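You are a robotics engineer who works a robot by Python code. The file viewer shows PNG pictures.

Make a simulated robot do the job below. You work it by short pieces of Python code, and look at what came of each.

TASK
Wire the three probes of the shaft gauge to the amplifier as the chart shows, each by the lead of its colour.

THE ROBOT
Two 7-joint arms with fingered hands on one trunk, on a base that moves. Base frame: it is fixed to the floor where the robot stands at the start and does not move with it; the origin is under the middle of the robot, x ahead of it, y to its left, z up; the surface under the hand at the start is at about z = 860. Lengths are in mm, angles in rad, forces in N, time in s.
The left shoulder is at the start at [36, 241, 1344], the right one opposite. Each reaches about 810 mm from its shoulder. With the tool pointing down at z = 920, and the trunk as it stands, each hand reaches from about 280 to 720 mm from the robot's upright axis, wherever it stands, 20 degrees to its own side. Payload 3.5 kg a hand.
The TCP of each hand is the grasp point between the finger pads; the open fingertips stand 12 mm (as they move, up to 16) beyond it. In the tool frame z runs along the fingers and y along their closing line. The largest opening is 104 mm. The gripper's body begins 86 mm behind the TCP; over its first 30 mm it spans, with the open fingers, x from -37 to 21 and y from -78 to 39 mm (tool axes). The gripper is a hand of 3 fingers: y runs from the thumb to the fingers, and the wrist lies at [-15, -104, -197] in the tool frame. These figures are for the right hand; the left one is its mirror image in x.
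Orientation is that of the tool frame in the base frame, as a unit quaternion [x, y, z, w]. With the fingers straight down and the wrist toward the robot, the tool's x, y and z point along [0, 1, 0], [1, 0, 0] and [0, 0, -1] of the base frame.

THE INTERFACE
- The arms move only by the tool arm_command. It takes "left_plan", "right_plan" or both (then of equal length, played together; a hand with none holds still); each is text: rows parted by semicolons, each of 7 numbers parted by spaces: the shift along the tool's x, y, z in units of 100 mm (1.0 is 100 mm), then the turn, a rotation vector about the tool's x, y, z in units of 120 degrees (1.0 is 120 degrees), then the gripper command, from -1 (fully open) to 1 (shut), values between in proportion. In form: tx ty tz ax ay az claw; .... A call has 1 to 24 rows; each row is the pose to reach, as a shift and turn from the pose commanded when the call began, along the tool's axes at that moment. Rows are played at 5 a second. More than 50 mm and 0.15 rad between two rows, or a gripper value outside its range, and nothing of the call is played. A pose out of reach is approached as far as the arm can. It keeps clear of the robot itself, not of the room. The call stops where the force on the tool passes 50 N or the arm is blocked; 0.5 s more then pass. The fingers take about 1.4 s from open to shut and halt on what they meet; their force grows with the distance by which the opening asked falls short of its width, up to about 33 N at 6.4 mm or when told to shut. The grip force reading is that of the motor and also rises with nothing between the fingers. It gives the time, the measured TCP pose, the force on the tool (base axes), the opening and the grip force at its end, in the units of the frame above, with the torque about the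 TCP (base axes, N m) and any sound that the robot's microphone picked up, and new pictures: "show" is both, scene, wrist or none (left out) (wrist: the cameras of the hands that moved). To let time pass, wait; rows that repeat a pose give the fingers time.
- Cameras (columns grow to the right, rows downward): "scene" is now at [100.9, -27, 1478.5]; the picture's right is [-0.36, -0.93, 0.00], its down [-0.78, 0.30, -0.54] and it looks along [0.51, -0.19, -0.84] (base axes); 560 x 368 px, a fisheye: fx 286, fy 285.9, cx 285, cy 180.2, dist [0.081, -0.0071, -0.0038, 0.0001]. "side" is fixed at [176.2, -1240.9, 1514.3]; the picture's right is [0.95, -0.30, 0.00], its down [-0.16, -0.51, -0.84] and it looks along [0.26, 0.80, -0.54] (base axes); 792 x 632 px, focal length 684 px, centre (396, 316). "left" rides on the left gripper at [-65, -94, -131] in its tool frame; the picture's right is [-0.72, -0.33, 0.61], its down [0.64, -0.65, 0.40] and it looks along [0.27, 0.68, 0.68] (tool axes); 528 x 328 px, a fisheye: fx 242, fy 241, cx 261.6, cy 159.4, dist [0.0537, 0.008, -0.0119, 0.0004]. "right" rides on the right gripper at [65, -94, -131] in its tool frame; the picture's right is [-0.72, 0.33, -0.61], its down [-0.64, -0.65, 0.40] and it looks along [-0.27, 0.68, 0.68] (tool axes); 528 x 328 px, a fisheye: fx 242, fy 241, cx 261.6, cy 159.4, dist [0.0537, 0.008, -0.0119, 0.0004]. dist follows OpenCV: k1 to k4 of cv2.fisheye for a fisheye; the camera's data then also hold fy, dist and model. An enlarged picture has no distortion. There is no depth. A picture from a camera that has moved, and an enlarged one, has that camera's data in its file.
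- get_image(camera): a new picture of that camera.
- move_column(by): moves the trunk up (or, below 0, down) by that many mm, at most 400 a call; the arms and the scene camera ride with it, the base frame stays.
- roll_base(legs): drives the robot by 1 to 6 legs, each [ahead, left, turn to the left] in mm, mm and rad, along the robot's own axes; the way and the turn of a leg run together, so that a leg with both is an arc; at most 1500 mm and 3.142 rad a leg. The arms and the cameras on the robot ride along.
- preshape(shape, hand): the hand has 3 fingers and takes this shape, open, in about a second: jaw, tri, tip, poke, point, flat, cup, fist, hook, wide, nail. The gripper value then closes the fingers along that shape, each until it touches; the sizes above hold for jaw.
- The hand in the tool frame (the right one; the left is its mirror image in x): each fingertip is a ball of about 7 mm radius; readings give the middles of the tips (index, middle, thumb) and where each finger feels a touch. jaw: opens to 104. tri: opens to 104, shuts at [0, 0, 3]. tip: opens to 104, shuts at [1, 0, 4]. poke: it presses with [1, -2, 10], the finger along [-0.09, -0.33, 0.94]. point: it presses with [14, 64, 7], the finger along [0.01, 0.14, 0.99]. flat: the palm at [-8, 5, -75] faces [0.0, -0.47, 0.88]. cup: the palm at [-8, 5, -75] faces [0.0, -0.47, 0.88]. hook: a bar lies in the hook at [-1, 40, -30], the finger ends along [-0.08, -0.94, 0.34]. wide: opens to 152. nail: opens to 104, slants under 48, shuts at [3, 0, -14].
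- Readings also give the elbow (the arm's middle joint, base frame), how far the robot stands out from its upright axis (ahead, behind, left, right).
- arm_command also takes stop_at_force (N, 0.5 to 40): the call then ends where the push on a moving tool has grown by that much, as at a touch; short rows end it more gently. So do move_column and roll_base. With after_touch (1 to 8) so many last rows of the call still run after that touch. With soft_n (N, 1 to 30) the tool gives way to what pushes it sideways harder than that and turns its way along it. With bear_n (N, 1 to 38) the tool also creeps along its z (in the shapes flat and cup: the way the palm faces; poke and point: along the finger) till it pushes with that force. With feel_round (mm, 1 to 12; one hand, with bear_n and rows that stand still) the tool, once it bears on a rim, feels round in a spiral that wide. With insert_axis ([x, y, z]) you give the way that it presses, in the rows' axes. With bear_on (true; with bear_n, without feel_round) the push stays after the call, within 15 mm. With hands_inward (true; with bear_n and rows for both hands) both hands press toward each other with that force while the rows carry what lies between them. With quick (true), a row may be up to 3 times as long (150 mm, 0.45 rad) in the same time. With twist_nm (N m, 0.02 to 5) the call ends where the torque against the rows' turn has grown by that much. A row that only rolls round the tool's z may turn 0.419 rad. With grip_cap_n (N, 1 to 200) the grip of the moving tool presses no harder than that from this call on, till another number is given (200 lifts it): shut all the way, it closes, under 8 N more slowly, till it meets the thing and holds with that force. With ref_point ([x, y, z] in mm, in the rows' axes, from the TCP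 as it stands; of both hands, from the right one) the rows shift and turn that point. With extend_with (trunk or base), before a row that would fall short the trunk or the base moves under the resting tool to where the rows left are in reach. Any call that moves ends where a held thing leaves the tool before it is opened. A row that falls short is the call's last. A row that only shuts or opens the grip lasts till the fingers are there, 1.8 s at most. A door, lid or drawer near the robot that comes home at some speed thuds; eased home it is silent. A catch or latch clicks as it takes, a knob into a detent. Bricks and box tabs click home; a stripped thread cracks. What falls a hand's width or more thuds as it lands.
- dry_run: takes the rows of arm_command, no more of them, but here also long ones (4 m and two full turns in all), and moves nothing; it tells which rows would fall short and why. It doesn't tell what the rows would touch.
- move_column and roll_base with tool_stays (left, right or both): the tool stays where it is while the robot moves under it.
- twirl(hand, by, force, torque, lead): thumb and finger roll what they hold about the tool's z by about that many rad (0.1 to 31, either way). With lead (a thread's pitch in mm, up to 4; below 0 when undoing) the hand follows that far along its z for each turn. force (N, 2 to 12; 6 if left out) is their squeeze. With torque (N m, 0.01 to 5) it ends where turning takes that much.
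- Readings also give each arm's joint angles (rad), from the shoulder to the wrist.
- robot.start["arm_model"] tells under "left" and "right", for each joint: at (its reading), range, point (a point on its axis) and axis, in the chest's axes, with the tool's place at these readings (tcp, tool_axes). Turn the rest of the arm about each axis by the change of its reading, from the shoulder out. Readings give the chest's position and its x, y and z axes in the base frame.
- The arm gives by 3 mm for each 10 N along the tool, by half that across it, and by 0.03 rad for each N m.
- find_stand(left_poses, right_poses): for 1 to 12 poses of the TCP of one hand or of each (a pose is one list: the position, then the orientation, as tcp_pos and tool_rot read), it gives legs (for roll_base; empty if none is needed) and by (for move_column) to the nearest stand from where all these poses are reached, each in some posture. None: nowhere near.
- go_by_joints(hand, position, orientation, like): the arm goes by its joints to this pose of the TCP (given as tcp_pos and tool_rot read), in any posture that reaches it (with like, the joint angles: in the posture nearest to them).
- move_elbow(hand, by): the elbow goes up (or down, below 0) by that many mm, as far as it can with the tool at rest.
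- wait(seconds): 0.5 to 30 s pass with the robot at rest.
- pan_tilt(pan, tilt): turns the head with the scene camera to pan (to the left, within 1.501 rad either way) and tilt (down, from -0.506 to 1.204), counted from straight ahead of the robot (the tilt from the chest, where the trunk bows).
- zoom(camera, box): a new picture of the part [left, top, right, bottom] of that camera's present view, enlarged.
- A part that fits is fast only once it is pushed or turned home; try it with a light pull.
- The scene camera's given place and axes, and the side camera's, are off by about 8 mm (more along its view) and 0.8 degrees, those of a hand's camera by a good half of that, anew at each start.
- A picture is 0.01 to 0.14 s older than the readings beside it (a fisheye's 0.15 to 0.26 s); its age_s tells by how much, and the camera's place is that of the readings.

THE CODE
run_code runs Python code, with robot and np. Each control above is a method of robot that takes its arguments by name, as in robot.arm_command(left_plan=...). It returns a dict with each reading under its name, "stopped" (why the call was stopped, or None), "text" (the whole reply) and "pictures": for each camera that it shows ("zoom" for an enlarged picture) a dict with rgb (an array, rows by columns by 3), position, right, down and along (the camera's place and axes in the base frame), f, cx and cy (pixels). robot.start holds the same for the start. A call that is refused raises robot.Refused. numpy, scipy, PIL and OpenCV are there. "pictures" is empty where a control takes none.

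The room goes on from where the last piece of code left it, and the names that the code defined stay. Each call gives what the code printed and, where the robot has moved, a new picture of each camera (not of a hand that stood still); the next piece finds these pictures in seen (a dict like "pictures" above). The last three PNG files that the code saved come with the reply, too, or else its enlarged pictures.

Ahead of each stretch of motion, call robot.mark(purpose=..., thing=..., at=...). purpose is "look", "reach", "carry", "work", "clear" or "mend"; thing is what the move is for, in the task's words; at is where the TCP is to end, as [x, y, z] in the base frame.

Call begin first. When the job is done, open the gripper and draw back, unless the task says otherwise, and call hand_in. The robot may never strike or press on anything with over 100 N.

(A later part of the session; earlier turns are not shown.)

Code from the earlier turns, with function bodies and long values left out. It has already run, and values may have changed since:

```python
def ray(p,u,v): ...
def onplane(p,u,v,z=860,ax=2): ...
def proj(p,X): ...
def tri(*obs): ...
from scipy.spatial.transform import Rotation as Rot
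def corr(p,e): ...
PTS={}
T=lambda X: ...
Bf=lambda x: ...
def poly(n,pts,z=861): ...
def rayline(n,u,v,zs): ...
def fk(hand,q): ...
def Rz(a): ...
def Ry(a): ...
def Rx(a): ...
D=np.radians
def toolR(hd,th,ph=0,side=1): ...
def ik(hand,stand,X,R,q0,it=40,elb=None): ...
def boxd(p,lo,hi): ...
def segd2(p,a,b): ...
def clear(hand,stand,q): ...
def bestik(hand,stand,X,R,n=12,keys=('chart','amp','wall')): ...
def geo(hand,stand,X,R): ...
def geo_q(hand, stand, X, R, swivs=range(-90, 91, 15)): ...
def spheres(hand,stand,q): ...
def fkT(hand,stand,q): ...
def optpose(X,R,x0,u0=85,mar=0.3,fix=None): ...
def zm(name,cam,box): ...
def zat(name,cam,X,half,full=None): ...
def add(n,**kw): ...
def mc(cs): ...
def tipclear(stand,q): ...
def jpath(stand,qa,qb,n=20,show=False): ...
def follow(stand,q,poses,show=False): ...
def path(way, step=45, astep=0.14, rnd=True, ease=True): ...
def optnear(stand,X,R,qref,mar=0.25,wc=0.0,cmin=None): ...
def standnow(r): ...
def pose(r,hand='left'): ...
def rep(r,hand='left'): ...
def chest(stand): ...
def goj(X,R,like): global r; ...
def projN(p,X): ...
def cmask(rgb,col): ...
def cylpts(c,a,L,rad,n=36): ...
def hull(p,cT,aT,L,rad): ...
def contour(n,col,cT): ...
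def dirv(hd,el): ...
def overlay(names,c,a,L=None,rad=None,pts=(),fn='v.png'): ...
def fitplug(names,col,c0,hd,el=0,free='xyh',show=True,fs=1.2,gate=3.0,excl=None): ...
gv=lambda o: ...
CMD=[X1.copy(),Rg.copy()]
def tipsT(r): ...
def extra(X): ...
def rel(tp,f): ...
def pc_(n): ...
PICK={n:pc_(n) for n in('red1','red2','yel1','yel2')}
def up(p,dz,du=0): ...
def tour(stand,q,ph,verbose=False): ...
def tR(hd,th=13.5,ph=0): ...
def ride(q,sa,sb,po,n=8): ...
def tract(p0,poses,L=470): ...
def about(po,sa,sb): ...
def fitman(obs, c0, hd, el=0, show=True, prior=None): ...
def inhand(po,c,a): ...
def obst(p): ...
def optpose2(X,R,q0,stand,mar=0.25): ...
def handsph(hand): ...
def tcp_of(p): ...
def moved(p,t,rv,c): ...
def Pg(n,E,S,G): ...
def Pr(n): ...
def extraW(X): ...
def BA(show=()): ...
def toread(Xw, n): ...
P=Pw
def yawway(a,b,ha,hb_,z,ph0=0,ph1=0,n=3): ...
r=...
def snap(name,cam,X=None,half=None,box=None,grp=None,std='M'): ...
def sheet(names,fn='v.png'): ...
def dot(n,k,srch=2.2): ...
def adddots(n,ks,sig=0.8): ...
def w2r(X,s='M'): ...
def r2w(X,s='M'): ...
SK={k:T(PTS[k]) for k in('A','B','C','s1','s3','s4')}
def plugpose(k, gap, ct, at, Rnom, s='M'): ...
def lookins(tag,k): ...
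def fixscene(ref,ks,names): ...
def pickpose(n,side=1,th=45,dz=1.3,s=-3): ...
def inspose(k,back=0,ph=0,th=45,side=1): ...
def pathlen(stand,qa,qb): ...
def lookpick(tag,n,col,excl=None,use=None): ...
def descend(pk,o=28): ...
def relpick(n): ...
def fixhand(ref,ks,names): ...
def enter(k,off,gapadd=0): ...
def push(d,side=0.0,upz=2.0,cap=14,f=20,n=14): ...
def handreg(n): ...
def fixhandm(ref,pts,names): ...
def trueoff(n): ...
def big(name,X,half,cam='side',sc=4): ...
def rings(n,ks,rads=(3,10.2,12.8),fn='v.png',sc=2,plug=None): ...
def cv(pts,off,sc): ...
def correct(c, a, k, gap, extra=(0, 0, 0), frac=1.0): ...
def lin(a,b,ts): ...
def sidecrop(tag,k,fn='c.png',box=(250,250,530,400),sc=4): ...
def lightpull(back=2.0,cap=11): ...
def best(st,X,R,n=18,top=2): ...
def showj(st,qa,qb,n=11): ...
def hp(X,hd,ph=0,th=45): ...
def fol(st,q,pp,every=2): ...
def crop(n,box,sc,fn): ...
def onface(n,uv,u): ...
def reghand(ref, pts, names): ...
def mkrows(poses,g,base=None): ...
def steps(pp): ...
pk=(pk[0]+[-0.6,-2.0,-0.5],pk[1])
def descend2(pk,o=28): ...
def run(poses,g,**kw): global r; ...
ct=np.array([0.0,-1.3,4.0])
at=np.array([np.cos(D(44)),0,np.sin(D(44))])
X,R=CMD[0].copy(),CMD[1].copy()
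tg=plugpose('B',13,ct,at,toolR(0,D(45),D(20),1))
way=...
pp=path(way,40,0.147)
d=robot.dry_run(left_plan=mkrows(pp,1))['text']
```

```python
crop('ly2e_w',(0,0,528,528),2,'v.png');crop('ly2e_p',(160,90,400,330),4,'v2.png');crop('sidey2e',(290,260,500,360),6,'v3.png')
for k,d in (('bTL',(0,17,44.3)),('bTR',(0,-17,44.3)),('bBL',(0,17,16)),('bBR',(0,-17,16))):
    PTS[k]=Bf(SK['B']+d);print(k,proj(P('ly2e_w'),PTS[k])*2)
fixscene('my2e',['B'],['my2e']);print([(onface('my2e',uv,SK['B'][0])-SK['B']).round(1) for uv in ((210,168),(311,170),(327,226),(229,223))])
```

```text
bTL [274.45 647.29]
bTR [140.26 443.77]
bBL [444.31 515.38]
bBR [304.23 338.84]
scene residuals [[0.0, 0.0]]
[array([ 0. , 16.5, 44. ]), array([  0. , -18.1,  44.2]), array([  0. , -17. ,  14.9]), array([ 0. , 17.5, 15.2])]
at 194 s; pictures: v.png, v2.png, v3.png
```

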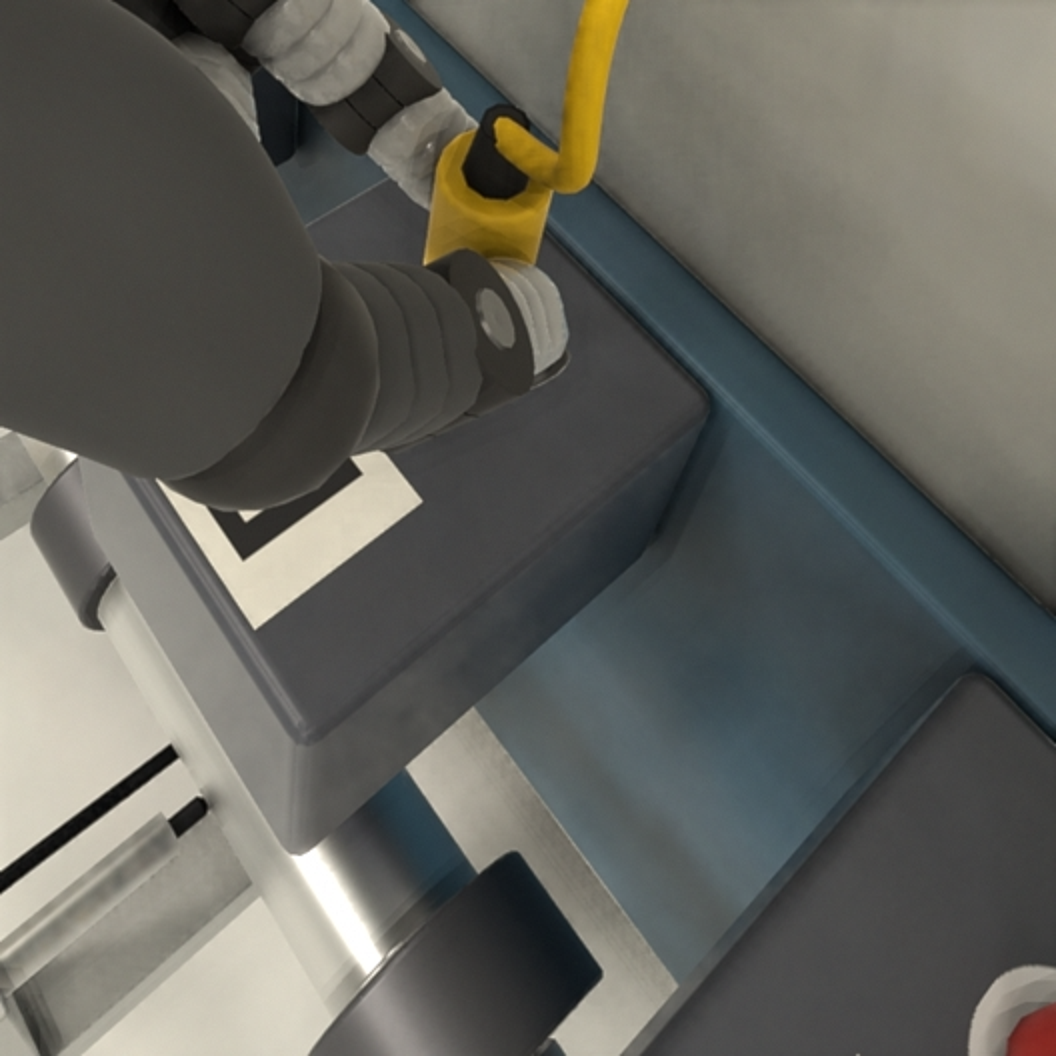

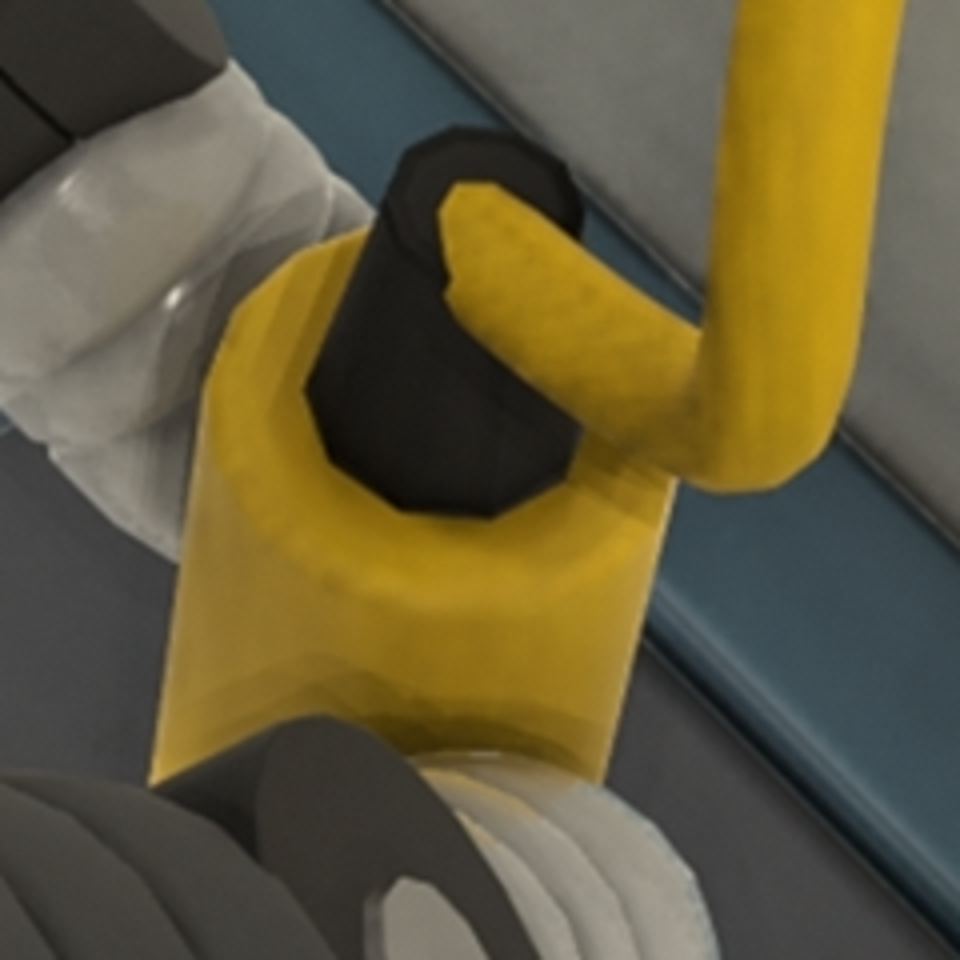

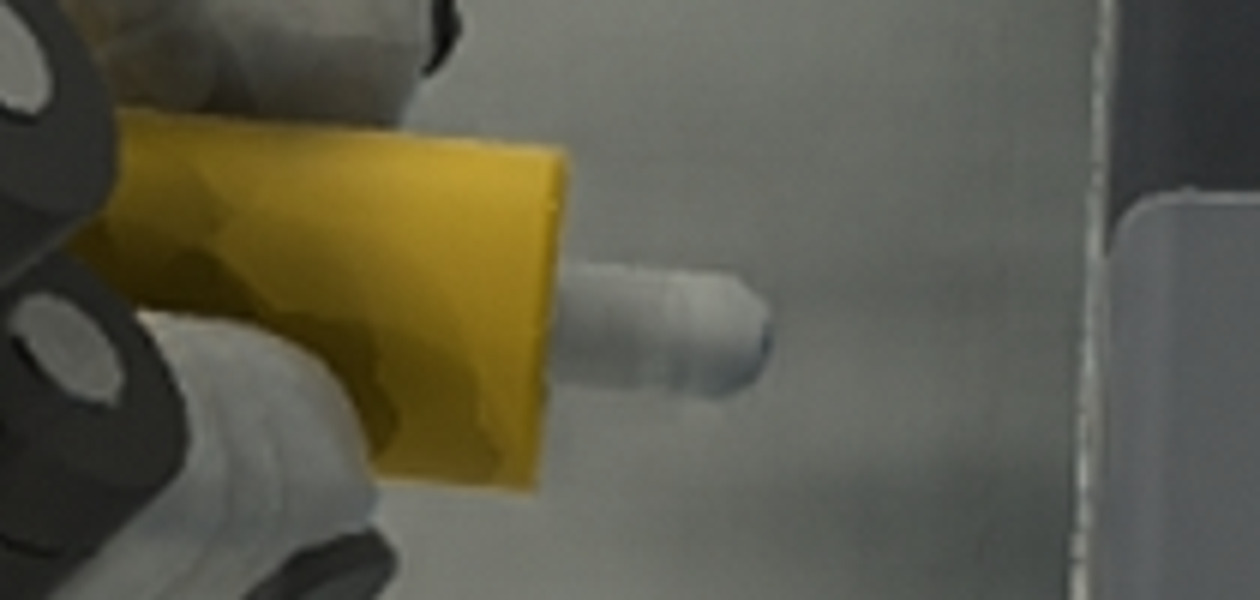

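```python
for k,d in (('bTL',(0,17,44.2)),('bBL',(0,17,15.8))): PTS[k]=Bf(SK['B']+d)
reghand('ly2e_w',dict(zip(('bTL','bBL'),cv([(255,629),(423,501)],(0,0),2))),['ly2e_p'])
obs={'ly2e_p':dict(sil=cv([(151,775),(178,570),(204,385),(232,315),(297,252),(360,228),(603,780),(642,630),(676,490)],(160,90),4),end=cv([(485,200)],(160,90),4)[0]),
     'sidey2e':dict(sil=cv([(125,108),(350,127),(550,146),(385,479),(520,491),(566,200),(544,430)],(290,260),6),tip=cv([(773,338)],(290,260),6)[0])}
X,R=pose(r)
c,a=fitman(obs,r2w(X+R@ct),0,0);offw=trueoff('ly2e_p');print('tip off',c+a*22.3-SK['B'],offw)
rings('ly2e_w',['A','B'],rads=(3,11),plug=(c,a),fn='v2.png')
```

```text
hand fix [-1.   3.8 -0.8] [-0.4  0.3  0.5 -0.3]
fit [613.16 198.49 904.8 ] hd,el [-2.1 -2.4] rms 0.27
tip off [-14.32   3.93  -1.79] [-0.26  1.51 -0.78]
at 194 s; pictures: v.png, v2.png
```

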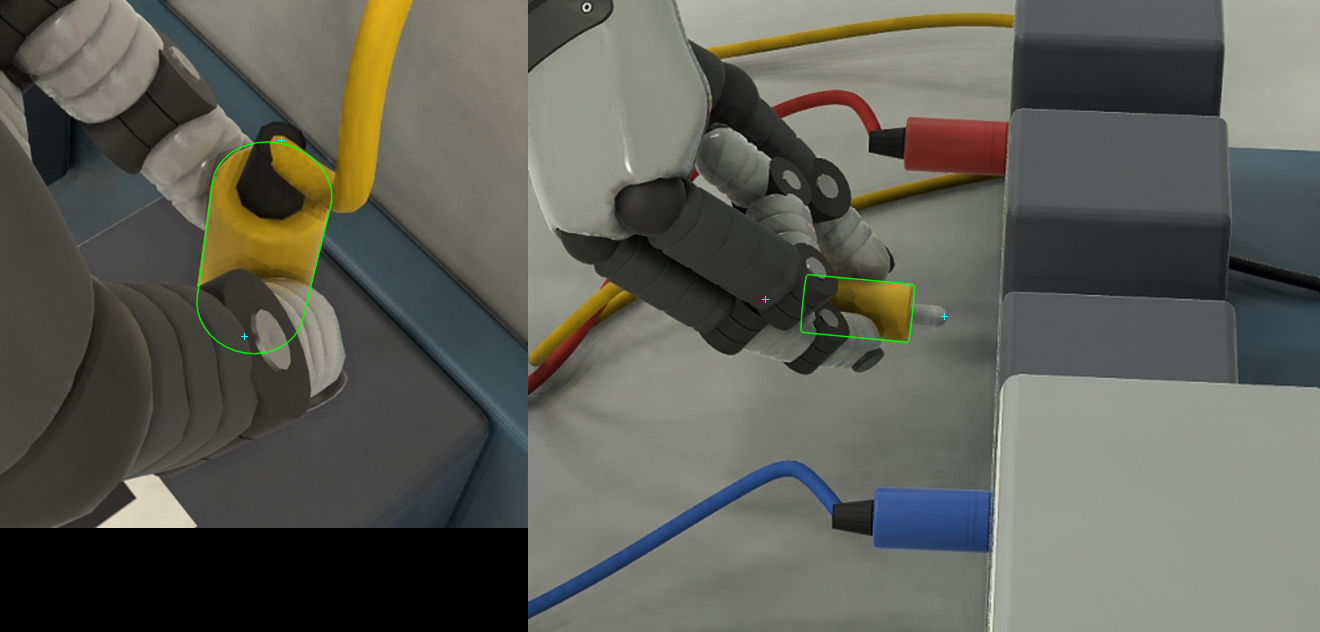

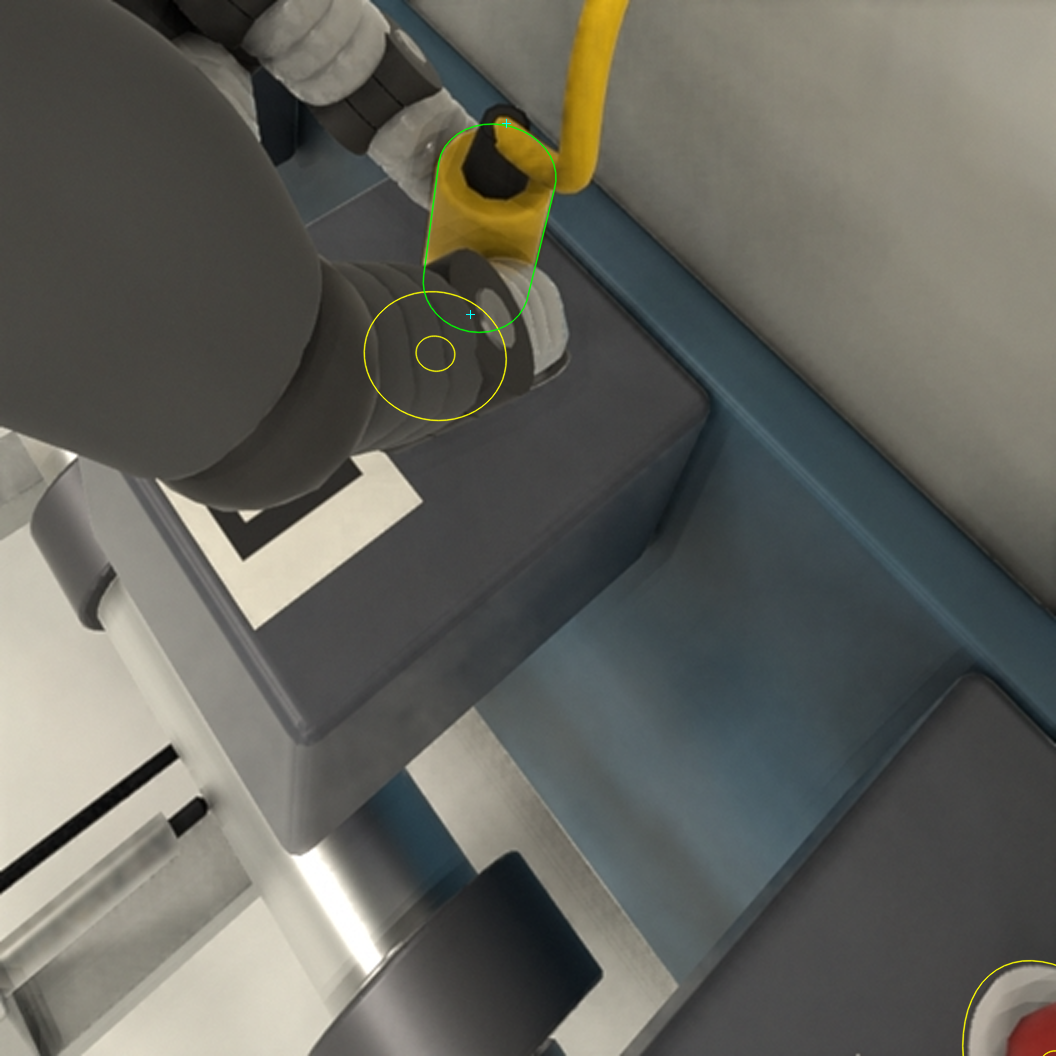

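```python
X,R=pose(r);ct,at=inhand((X,R),c-offw,a)
tg=correct(c,a,'B',4.0,extra=np.array([0,1.2,0.2]),frac=0.85);print(tg[0]-CMD[0])
run(lin(CMD,tg,(.25,.6,.9,1,1)),1,grip_cap_n=9)
X,R=pose(r);print('tip off by readings',X+offw+R@(ct+at*22.3)-SK['B'])
lookins('y2f','B');snap('ly2f_w','left',box=[195,170,355,328],grp='ly2f')
crop('ly2f_w',(0,0,528,528),2,'v.png');crop('my2f',(220,220,350,330),8,'v2.png');crop('sidey2f',(290,260,500,360),6,'v3.png')
```

```text
in hand [-1.12  2.02  2.97] pitch 45.9 yaw 2.8
[10.23 -3.44  1.17]
t 194.8 stopped None X [621.3 191.9 909.5] F [ 0.3 -0.2 -0.1] tq [ 0.01  0.01 -0.02] open 10.6 grip 3.8
   q [1.269, 1.274, -2.107, 1.815, -0.157, -0.401, 0.347] elbow [ 383.  394. 1294.] tips [[-0.7, 10.7, 4.0], [7.5, -3.0, -55.0], [0.1, -13.7, 3.5]]
   > left_touch: [[-1.5, 6.7, 5.2], -, [-0.4, -8.1, 4.4]]
   > left joints allow a turn about the tool's z of: [3.665, -4.538]
   err [0.04 1.19 0.43] [-0.18  0.04 -0.43]
tip off by readings [-5.01 -1.49 -0.59]
at 195 s; pictures: scene, left, side, v.png, v2.png, v3.png
```

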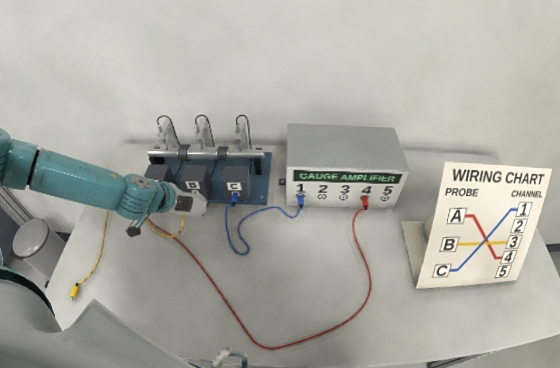

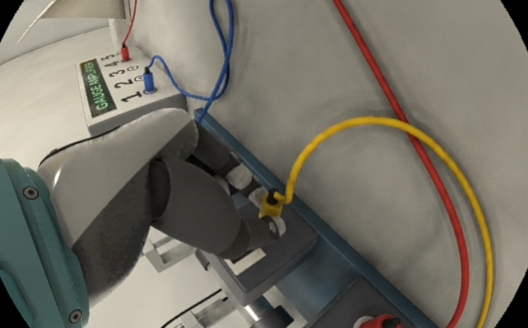

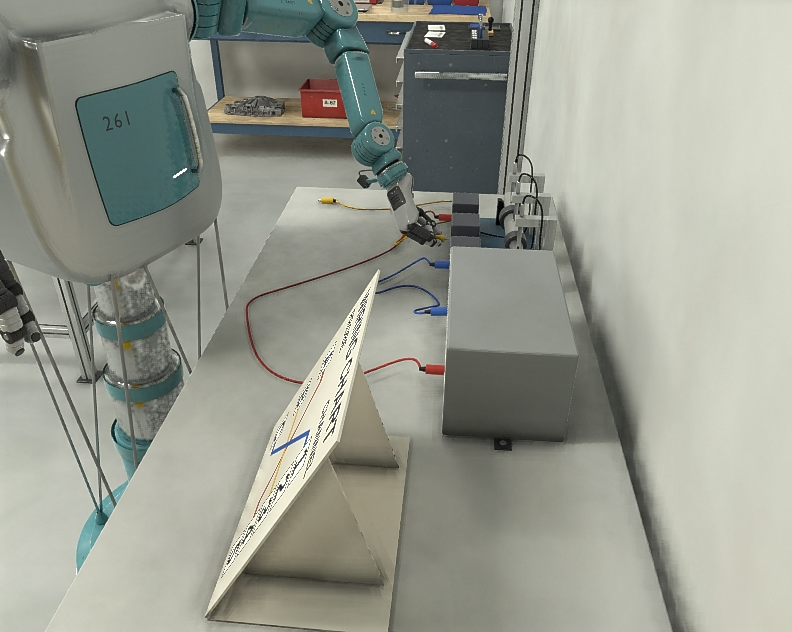

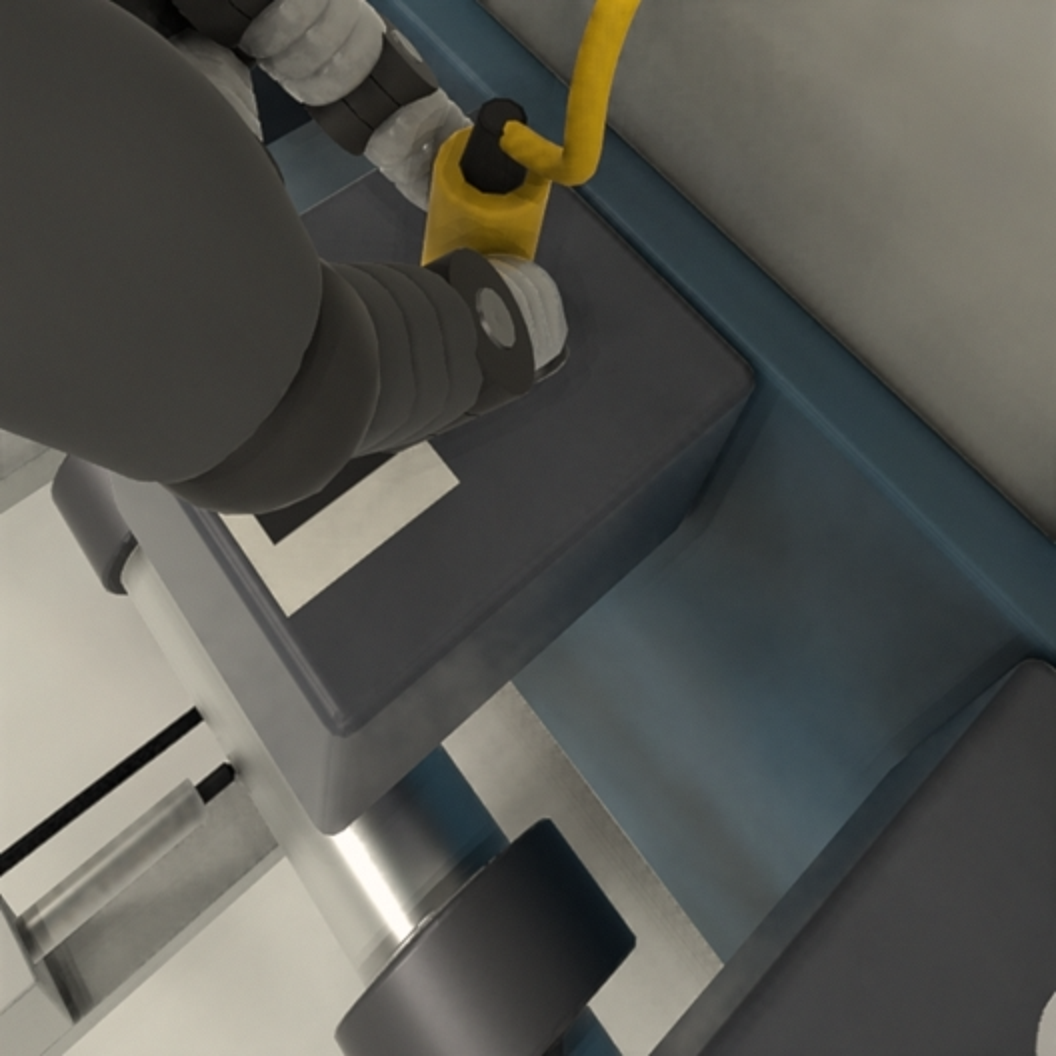

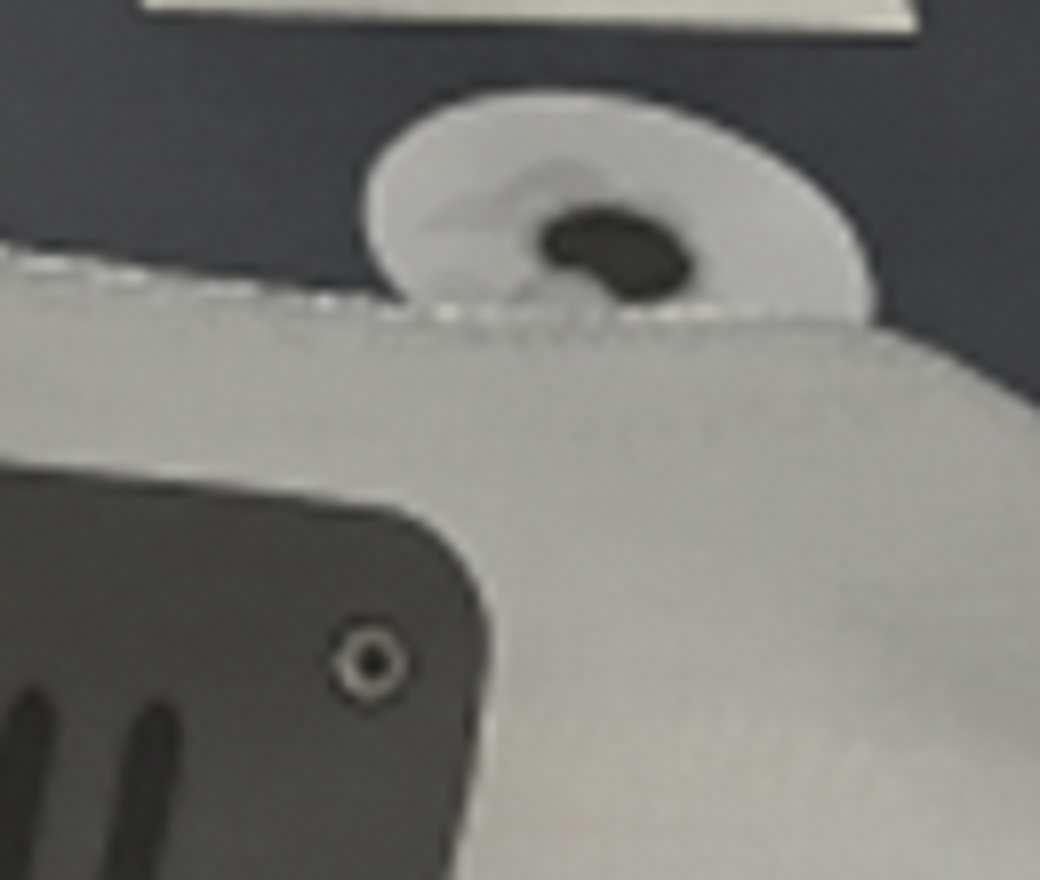

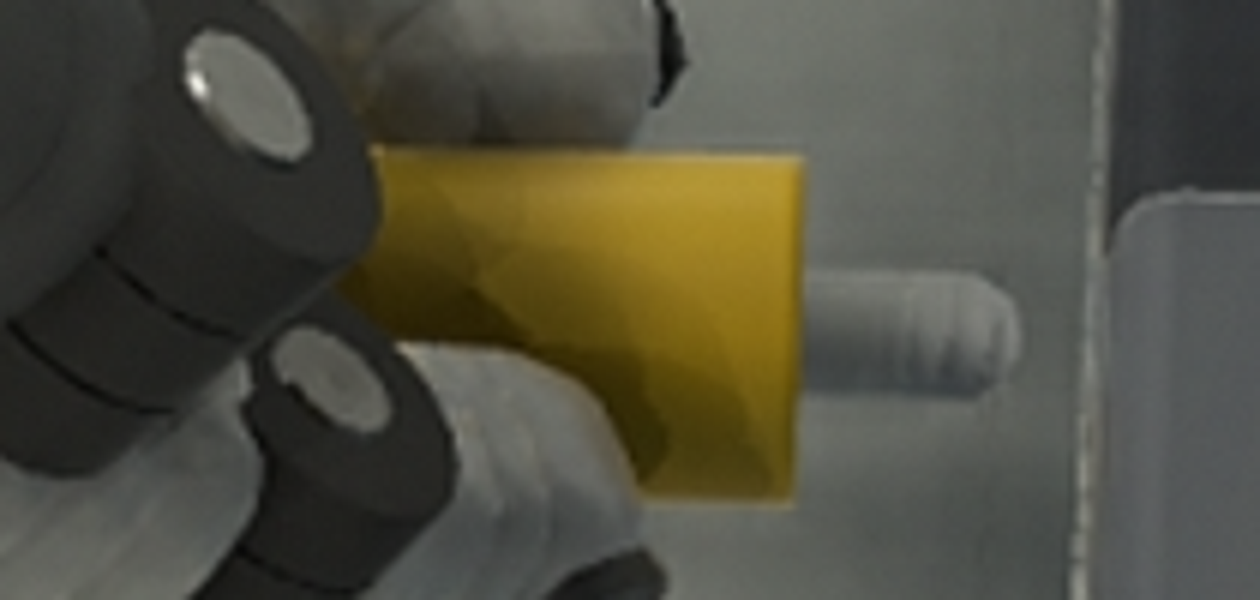

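```python
reghand('ly2f_w',dict(zip(('bTL','bBL'),cv([(288,617),(459,482)],(0,0),2))),['ly2f_p'])
obs={'sidey2f':dict(sil=cv([(380,146),(600,152),(785,156),(650,500),(780,504),(805,210),(798,450)],(290,260),6),tip=cv([(1022,336)],(290,260),6)[0]),
     'ly2f_w':dict(sil=cv([(421,262),(429,205),(436,160),(447,140),(466,128),(535,255),(544,220),(551,186)],(0,0),2),end=cv([(503,118)],(0,0),2)[0])}
c,a=fitman(obs,c+[10,-4,1],0,0);print('tip off',c+a*22.3-SK['B'],trueoff('ly2f_p'))
p=P('my2f');d0=np.array(cv([(616,254)],(220,220),8)[0])-proj(p,PTS['B'])
print('pin ball centre in crop',(proj(p,Bf(c+a*19.7))+d0-[220,220]+.5)*8-.5,'r px',2.75*8*p['f']/((PTS['B']-p['position'])@p['along']))
for n,k,col in (('A','A','red'),('C','C','blue')):
    f=fitplug(['sidey2f'],col,SK[k]-[14.2,0,0],0,free='xze',show=False);print(k,f[:3]+dirv(f[3],f[4])*14-SK[k])
```

```text
hand fix [-1.3  3.6 -0. ] [-0.5  0.2  0.7 -0.1]
fit [623.82 193.45 906.14] hd,el [0.5 0.5] rms 0.24
tip off [-3.63 -0.1   0.7 ] [-0.49  1.36 -0.02]
pin ball centre in crop [580.05 353.16] r px 62.052123252340124
fit [636.05, 303.2, 904.74] hd,el [ 0.  -1.1] L,r [28.0, 7.5] med 0.48 266
A [ 0.07  0.   -1.23]
fit [635.43, 83.67, 904.38] hd,el [0.  0.4] L,r [28.0, 7.5] med 0.68 343
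C [ 0.04  0.   -1.11]
at 195 s; pictures: v.png
```

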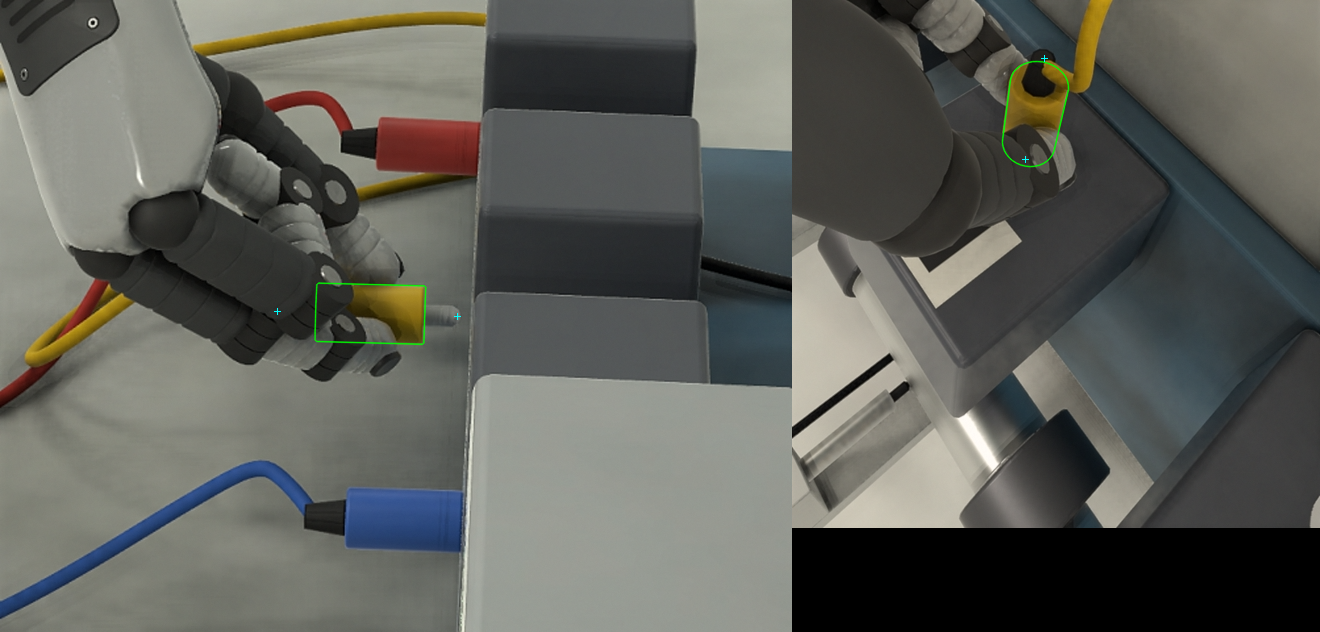

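```python
robot.mark(purpose="work",thing="yellow lead's first plug into probe B",at=Bf(pose(r)[0]+[12,0,-1]).round().tolist())
enter('B',np.array([-3.6,0.2,1.3]))
sidecrop('y2g','B',box=(270,255,510,385),sc=5)
```

```text
t 196.9 stopped stopped in row 8 (left hand): the force on the tool changed by as much as was asked; the commanded pose now lies on the row's line, as far along as the tool got X [626.6 190.4 909.2] F [-1.4 -0.7 -1.1] tq [-0.02  0.01 -0.01] open 7.3 grip 9.2
   q [1.271, 1.26, -2.103, 1.789, -0.145, -0.386, 0.344] elbow [ 384.  389. 1291.] tips [[-0.7, 10.7, 4.0], [9.1, -2.5, -58.2], [-1.1, -13.5, 3.2]]
   > left_touch: [[-0.7, 6.6, 4.9], -, [-0.8, -8.5, 5.0]]
   > left joints allow a turn about the tool's z of: [0.349, -4.712]
   > stopped in row 8 (left hand): the force on the tool changed by as much as was asked; the commanded pose now lies on the row's line, as far along as the tool got
   err [ 0.   -0.08  1.43] [-0.2   0.08 -0.41]
pin depth by travel 1.7
at 197 s; pictures: scene, left, side, c.png
```

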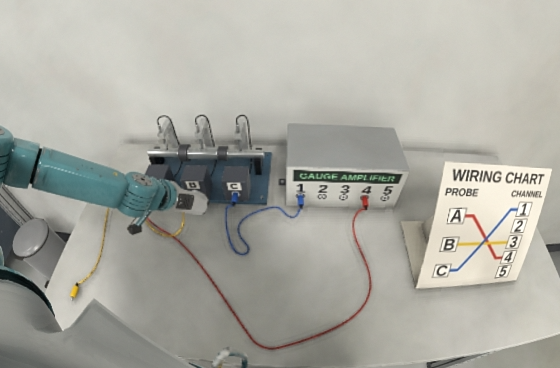

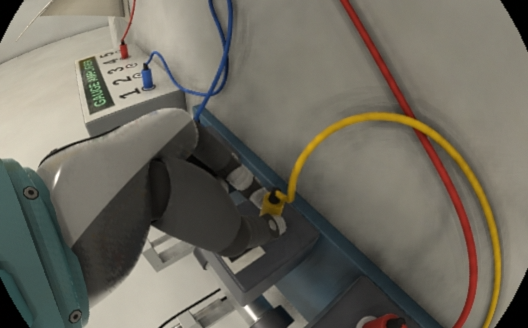

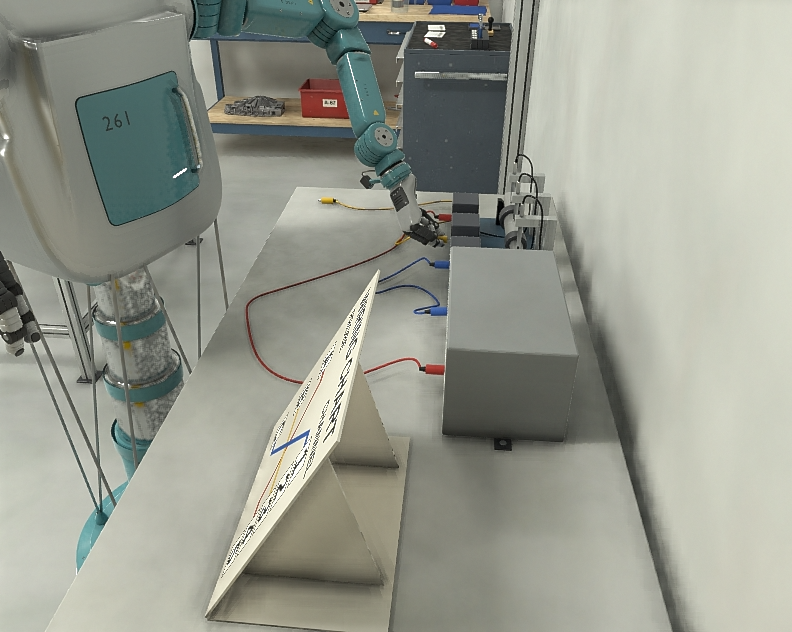

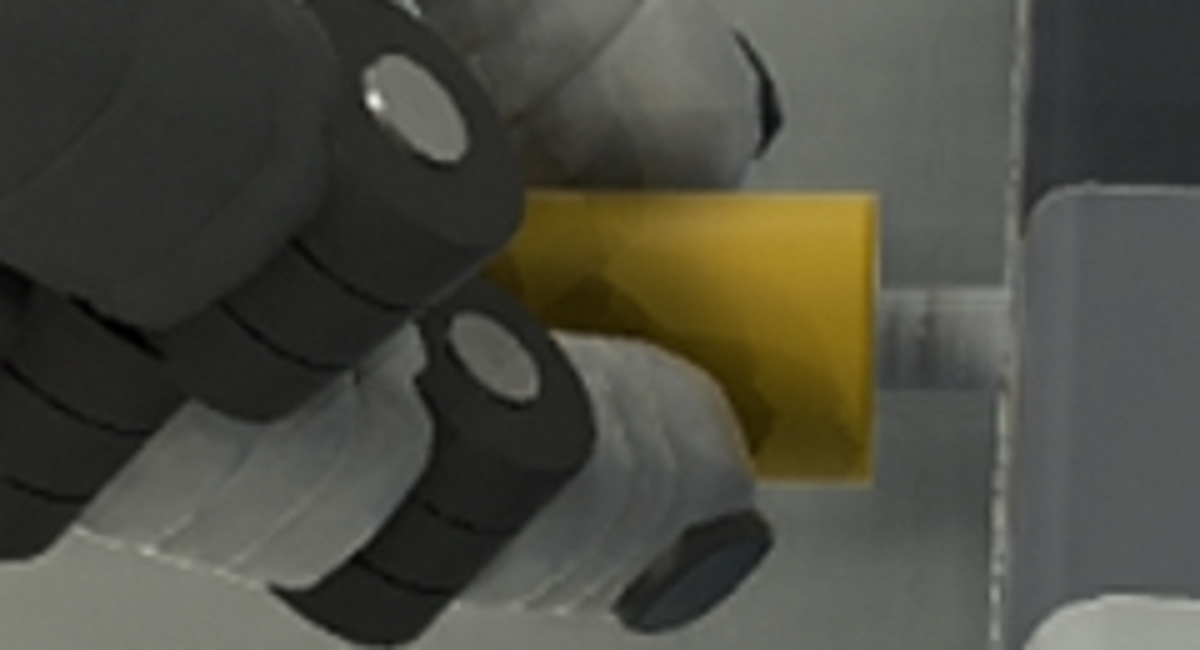

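```python
push(10,0.3,0.3,cap=14,f=18,n=8)
sidecrop('y2h','B',box=(270,255,510,385),sc=5)
```

```text
t 199.0 stopped None X [629.6 191.2 908.4] F [-11.2  -0.9  -0.5] tq [0.01 0.05 0.03] open 7.5 grip 13.8
   q [1.283, 1.25, -2.11, 1.765, -0.12, -0.363, 0.332] elbow [ 388.  388. 1289.] tips [[-1.8, 9.7, 3.5], [9.1, -2.5, -58.2], [-1.1, -13.5, 3.2]]
   > left_touch: [[-0.5, 7.5, 4.8], -, [-1.6, -7.7, 5.2]]
   > left joints allow a turn about the tool's z of: [0.349, -4.712]
   err [-6.99  0.45  0.33] [-0.13  0.47 -0.68]
at 199 s; pictures: scene, left, side, c.png
```

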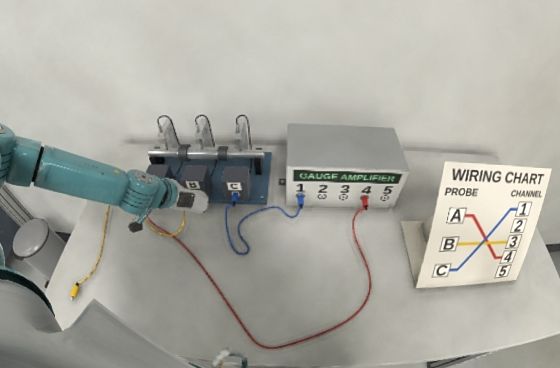

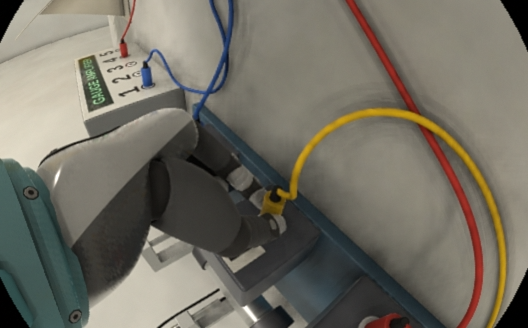

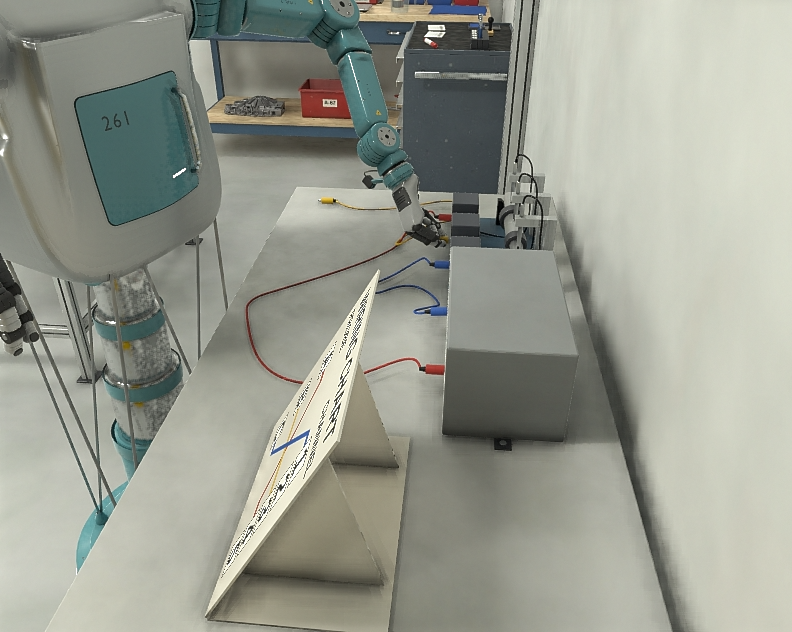

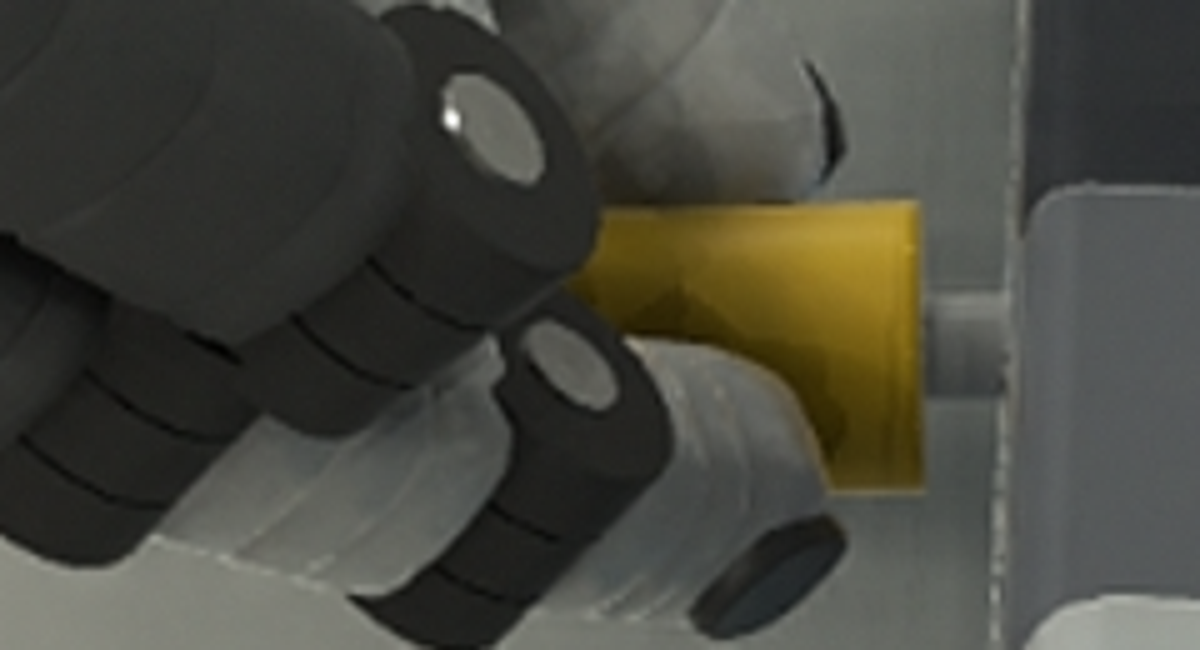

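```python
push(10,-0.2,0.8,cap=15,f=9,n=9)
sidecrop('y2i','B',box=(270,255,510,385),sc=5)
```

```text
t 201.6 stopped stopped in row 10 (left hand): the force on the tool changed by as much as was asked; the commanded pose now lies on the row's line, as far along as the tool got X [635.5 190.9 910.2] F [-6.7  0.5  2.5] tq [-0.01  0.04  0.01] open 8.4 grip 14.6
   q [1.286, 1.244, -2.105, 1.754, -0.108, -0.36, 0.323] elbow [ 390.  386. 1290.] tips [[-1.9, 10.1, 4.6], [9.1, -2.5, -58.2], [-1.1, -13.5, 3.2]]
   > left_touch: [[-2.4, 5.4, 4.8], -, [-2.0, -7.6, 4.4]]
   > left joints allow a turn about the tool's z of: [0.349, -4.712]
   > heard: snap
   > stopped in row 10 (left hand): the force on the tool changed by as much as was asked; the commanded pose now lies on the row's line, as far along as the tool got
   err [-1.09  0.11  2.13] [-0.18  0.21 -0.5 ]
at 202 s; pictures: scene, left, side, c.png
```

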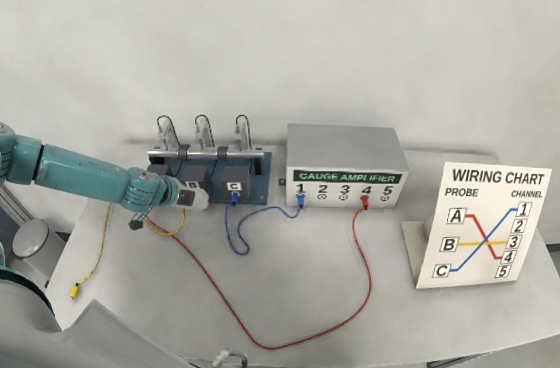

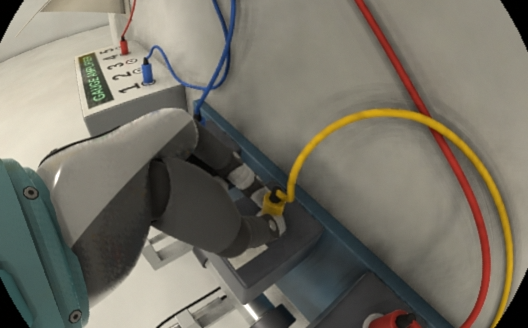

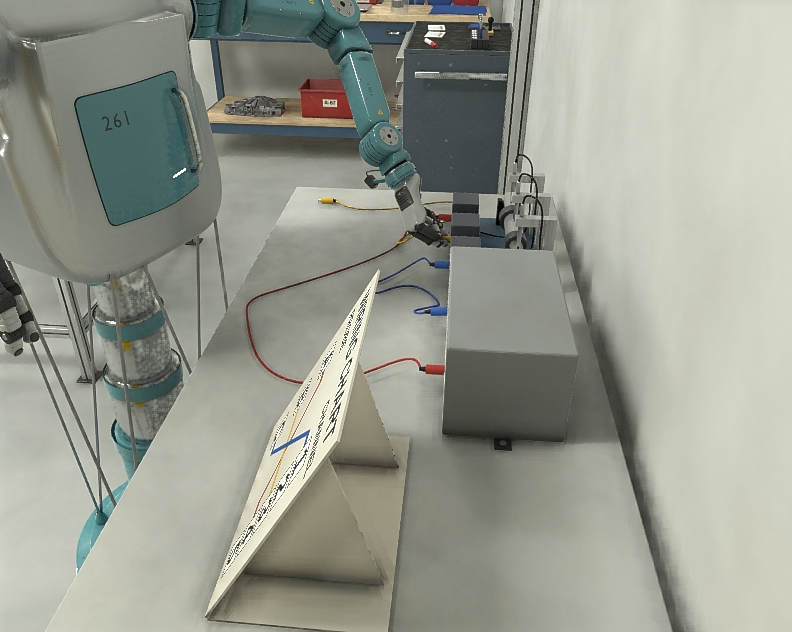

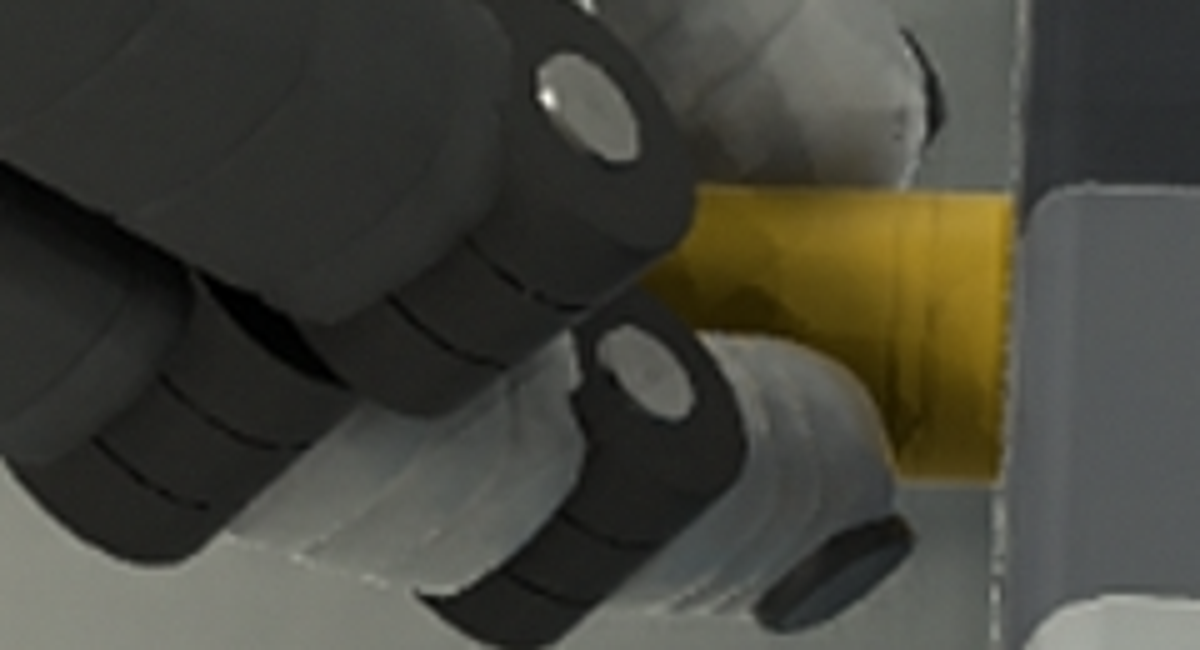

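```python
CMD[0]=np.array([635.5,190.8,908.2])
robot.mark(purpose="work",thing="light pull on the yellow plug in probe B",at=Bf(pose(r)[0]+[-3,0,0]).round().tolist())
a=(CMD[0].copy(),CMD[1].copy());b=(a[0]+[-6.3,0,0.2],a[1])
run(lin(a,b,(.3,.7,1,1,1)),1,grip_cap_n=11)
sidecrop('y2j','B',box=(270,255,510,385),sc=5)
snap('m_y1','scene',PICK['yel1'][0],26);snap('side_y1','side',PICK['yel1'][0],30)
for nm in (['m_y1'],['side_y1']): f=fitplug(nm,'yellow',np.array([349.2,460.5,868]),D(183.5),show=False)
```

```text
t 203.0 stopped None X [634.5 191.  909. ] F [ 0.4 -0.6 -0.9] tq [ 0.07 -0.   -0.03] open 8.3 grip 4.8
   q [1.276, 1.251, -2.098, 1.765, -0.12, -0.368, 0.325] elbow [ 386.  388. 1288.] tips [[-1.5, 11.4, 3.8], [9.4, -3.0, -57.9], [0.3, -13.6, 2.5]]
   > left_mean force: [0.07, -1.64, 0.27]
   > left_touch: [[-0.9, 5.6, 5.1], -, [-0.6, -8.0, 4.7]]
   > left joints allow a turn about the tool's z of: [0.349, -4.712]
   err [5.26 0.2  0.6 ] [-0.1   0.09 -0.36]
fit [350.91, 459.2, 868.0] hd,el [181.3   0. ] L,r [28.0, 7.5] med 0.3 241
fit [348.94, 461.56, 868.0] hd,el [184.5   0. ] L,r [28.0, 7.5] med 0.8 354
at 203 s; pictures: scene, side, c.png
```

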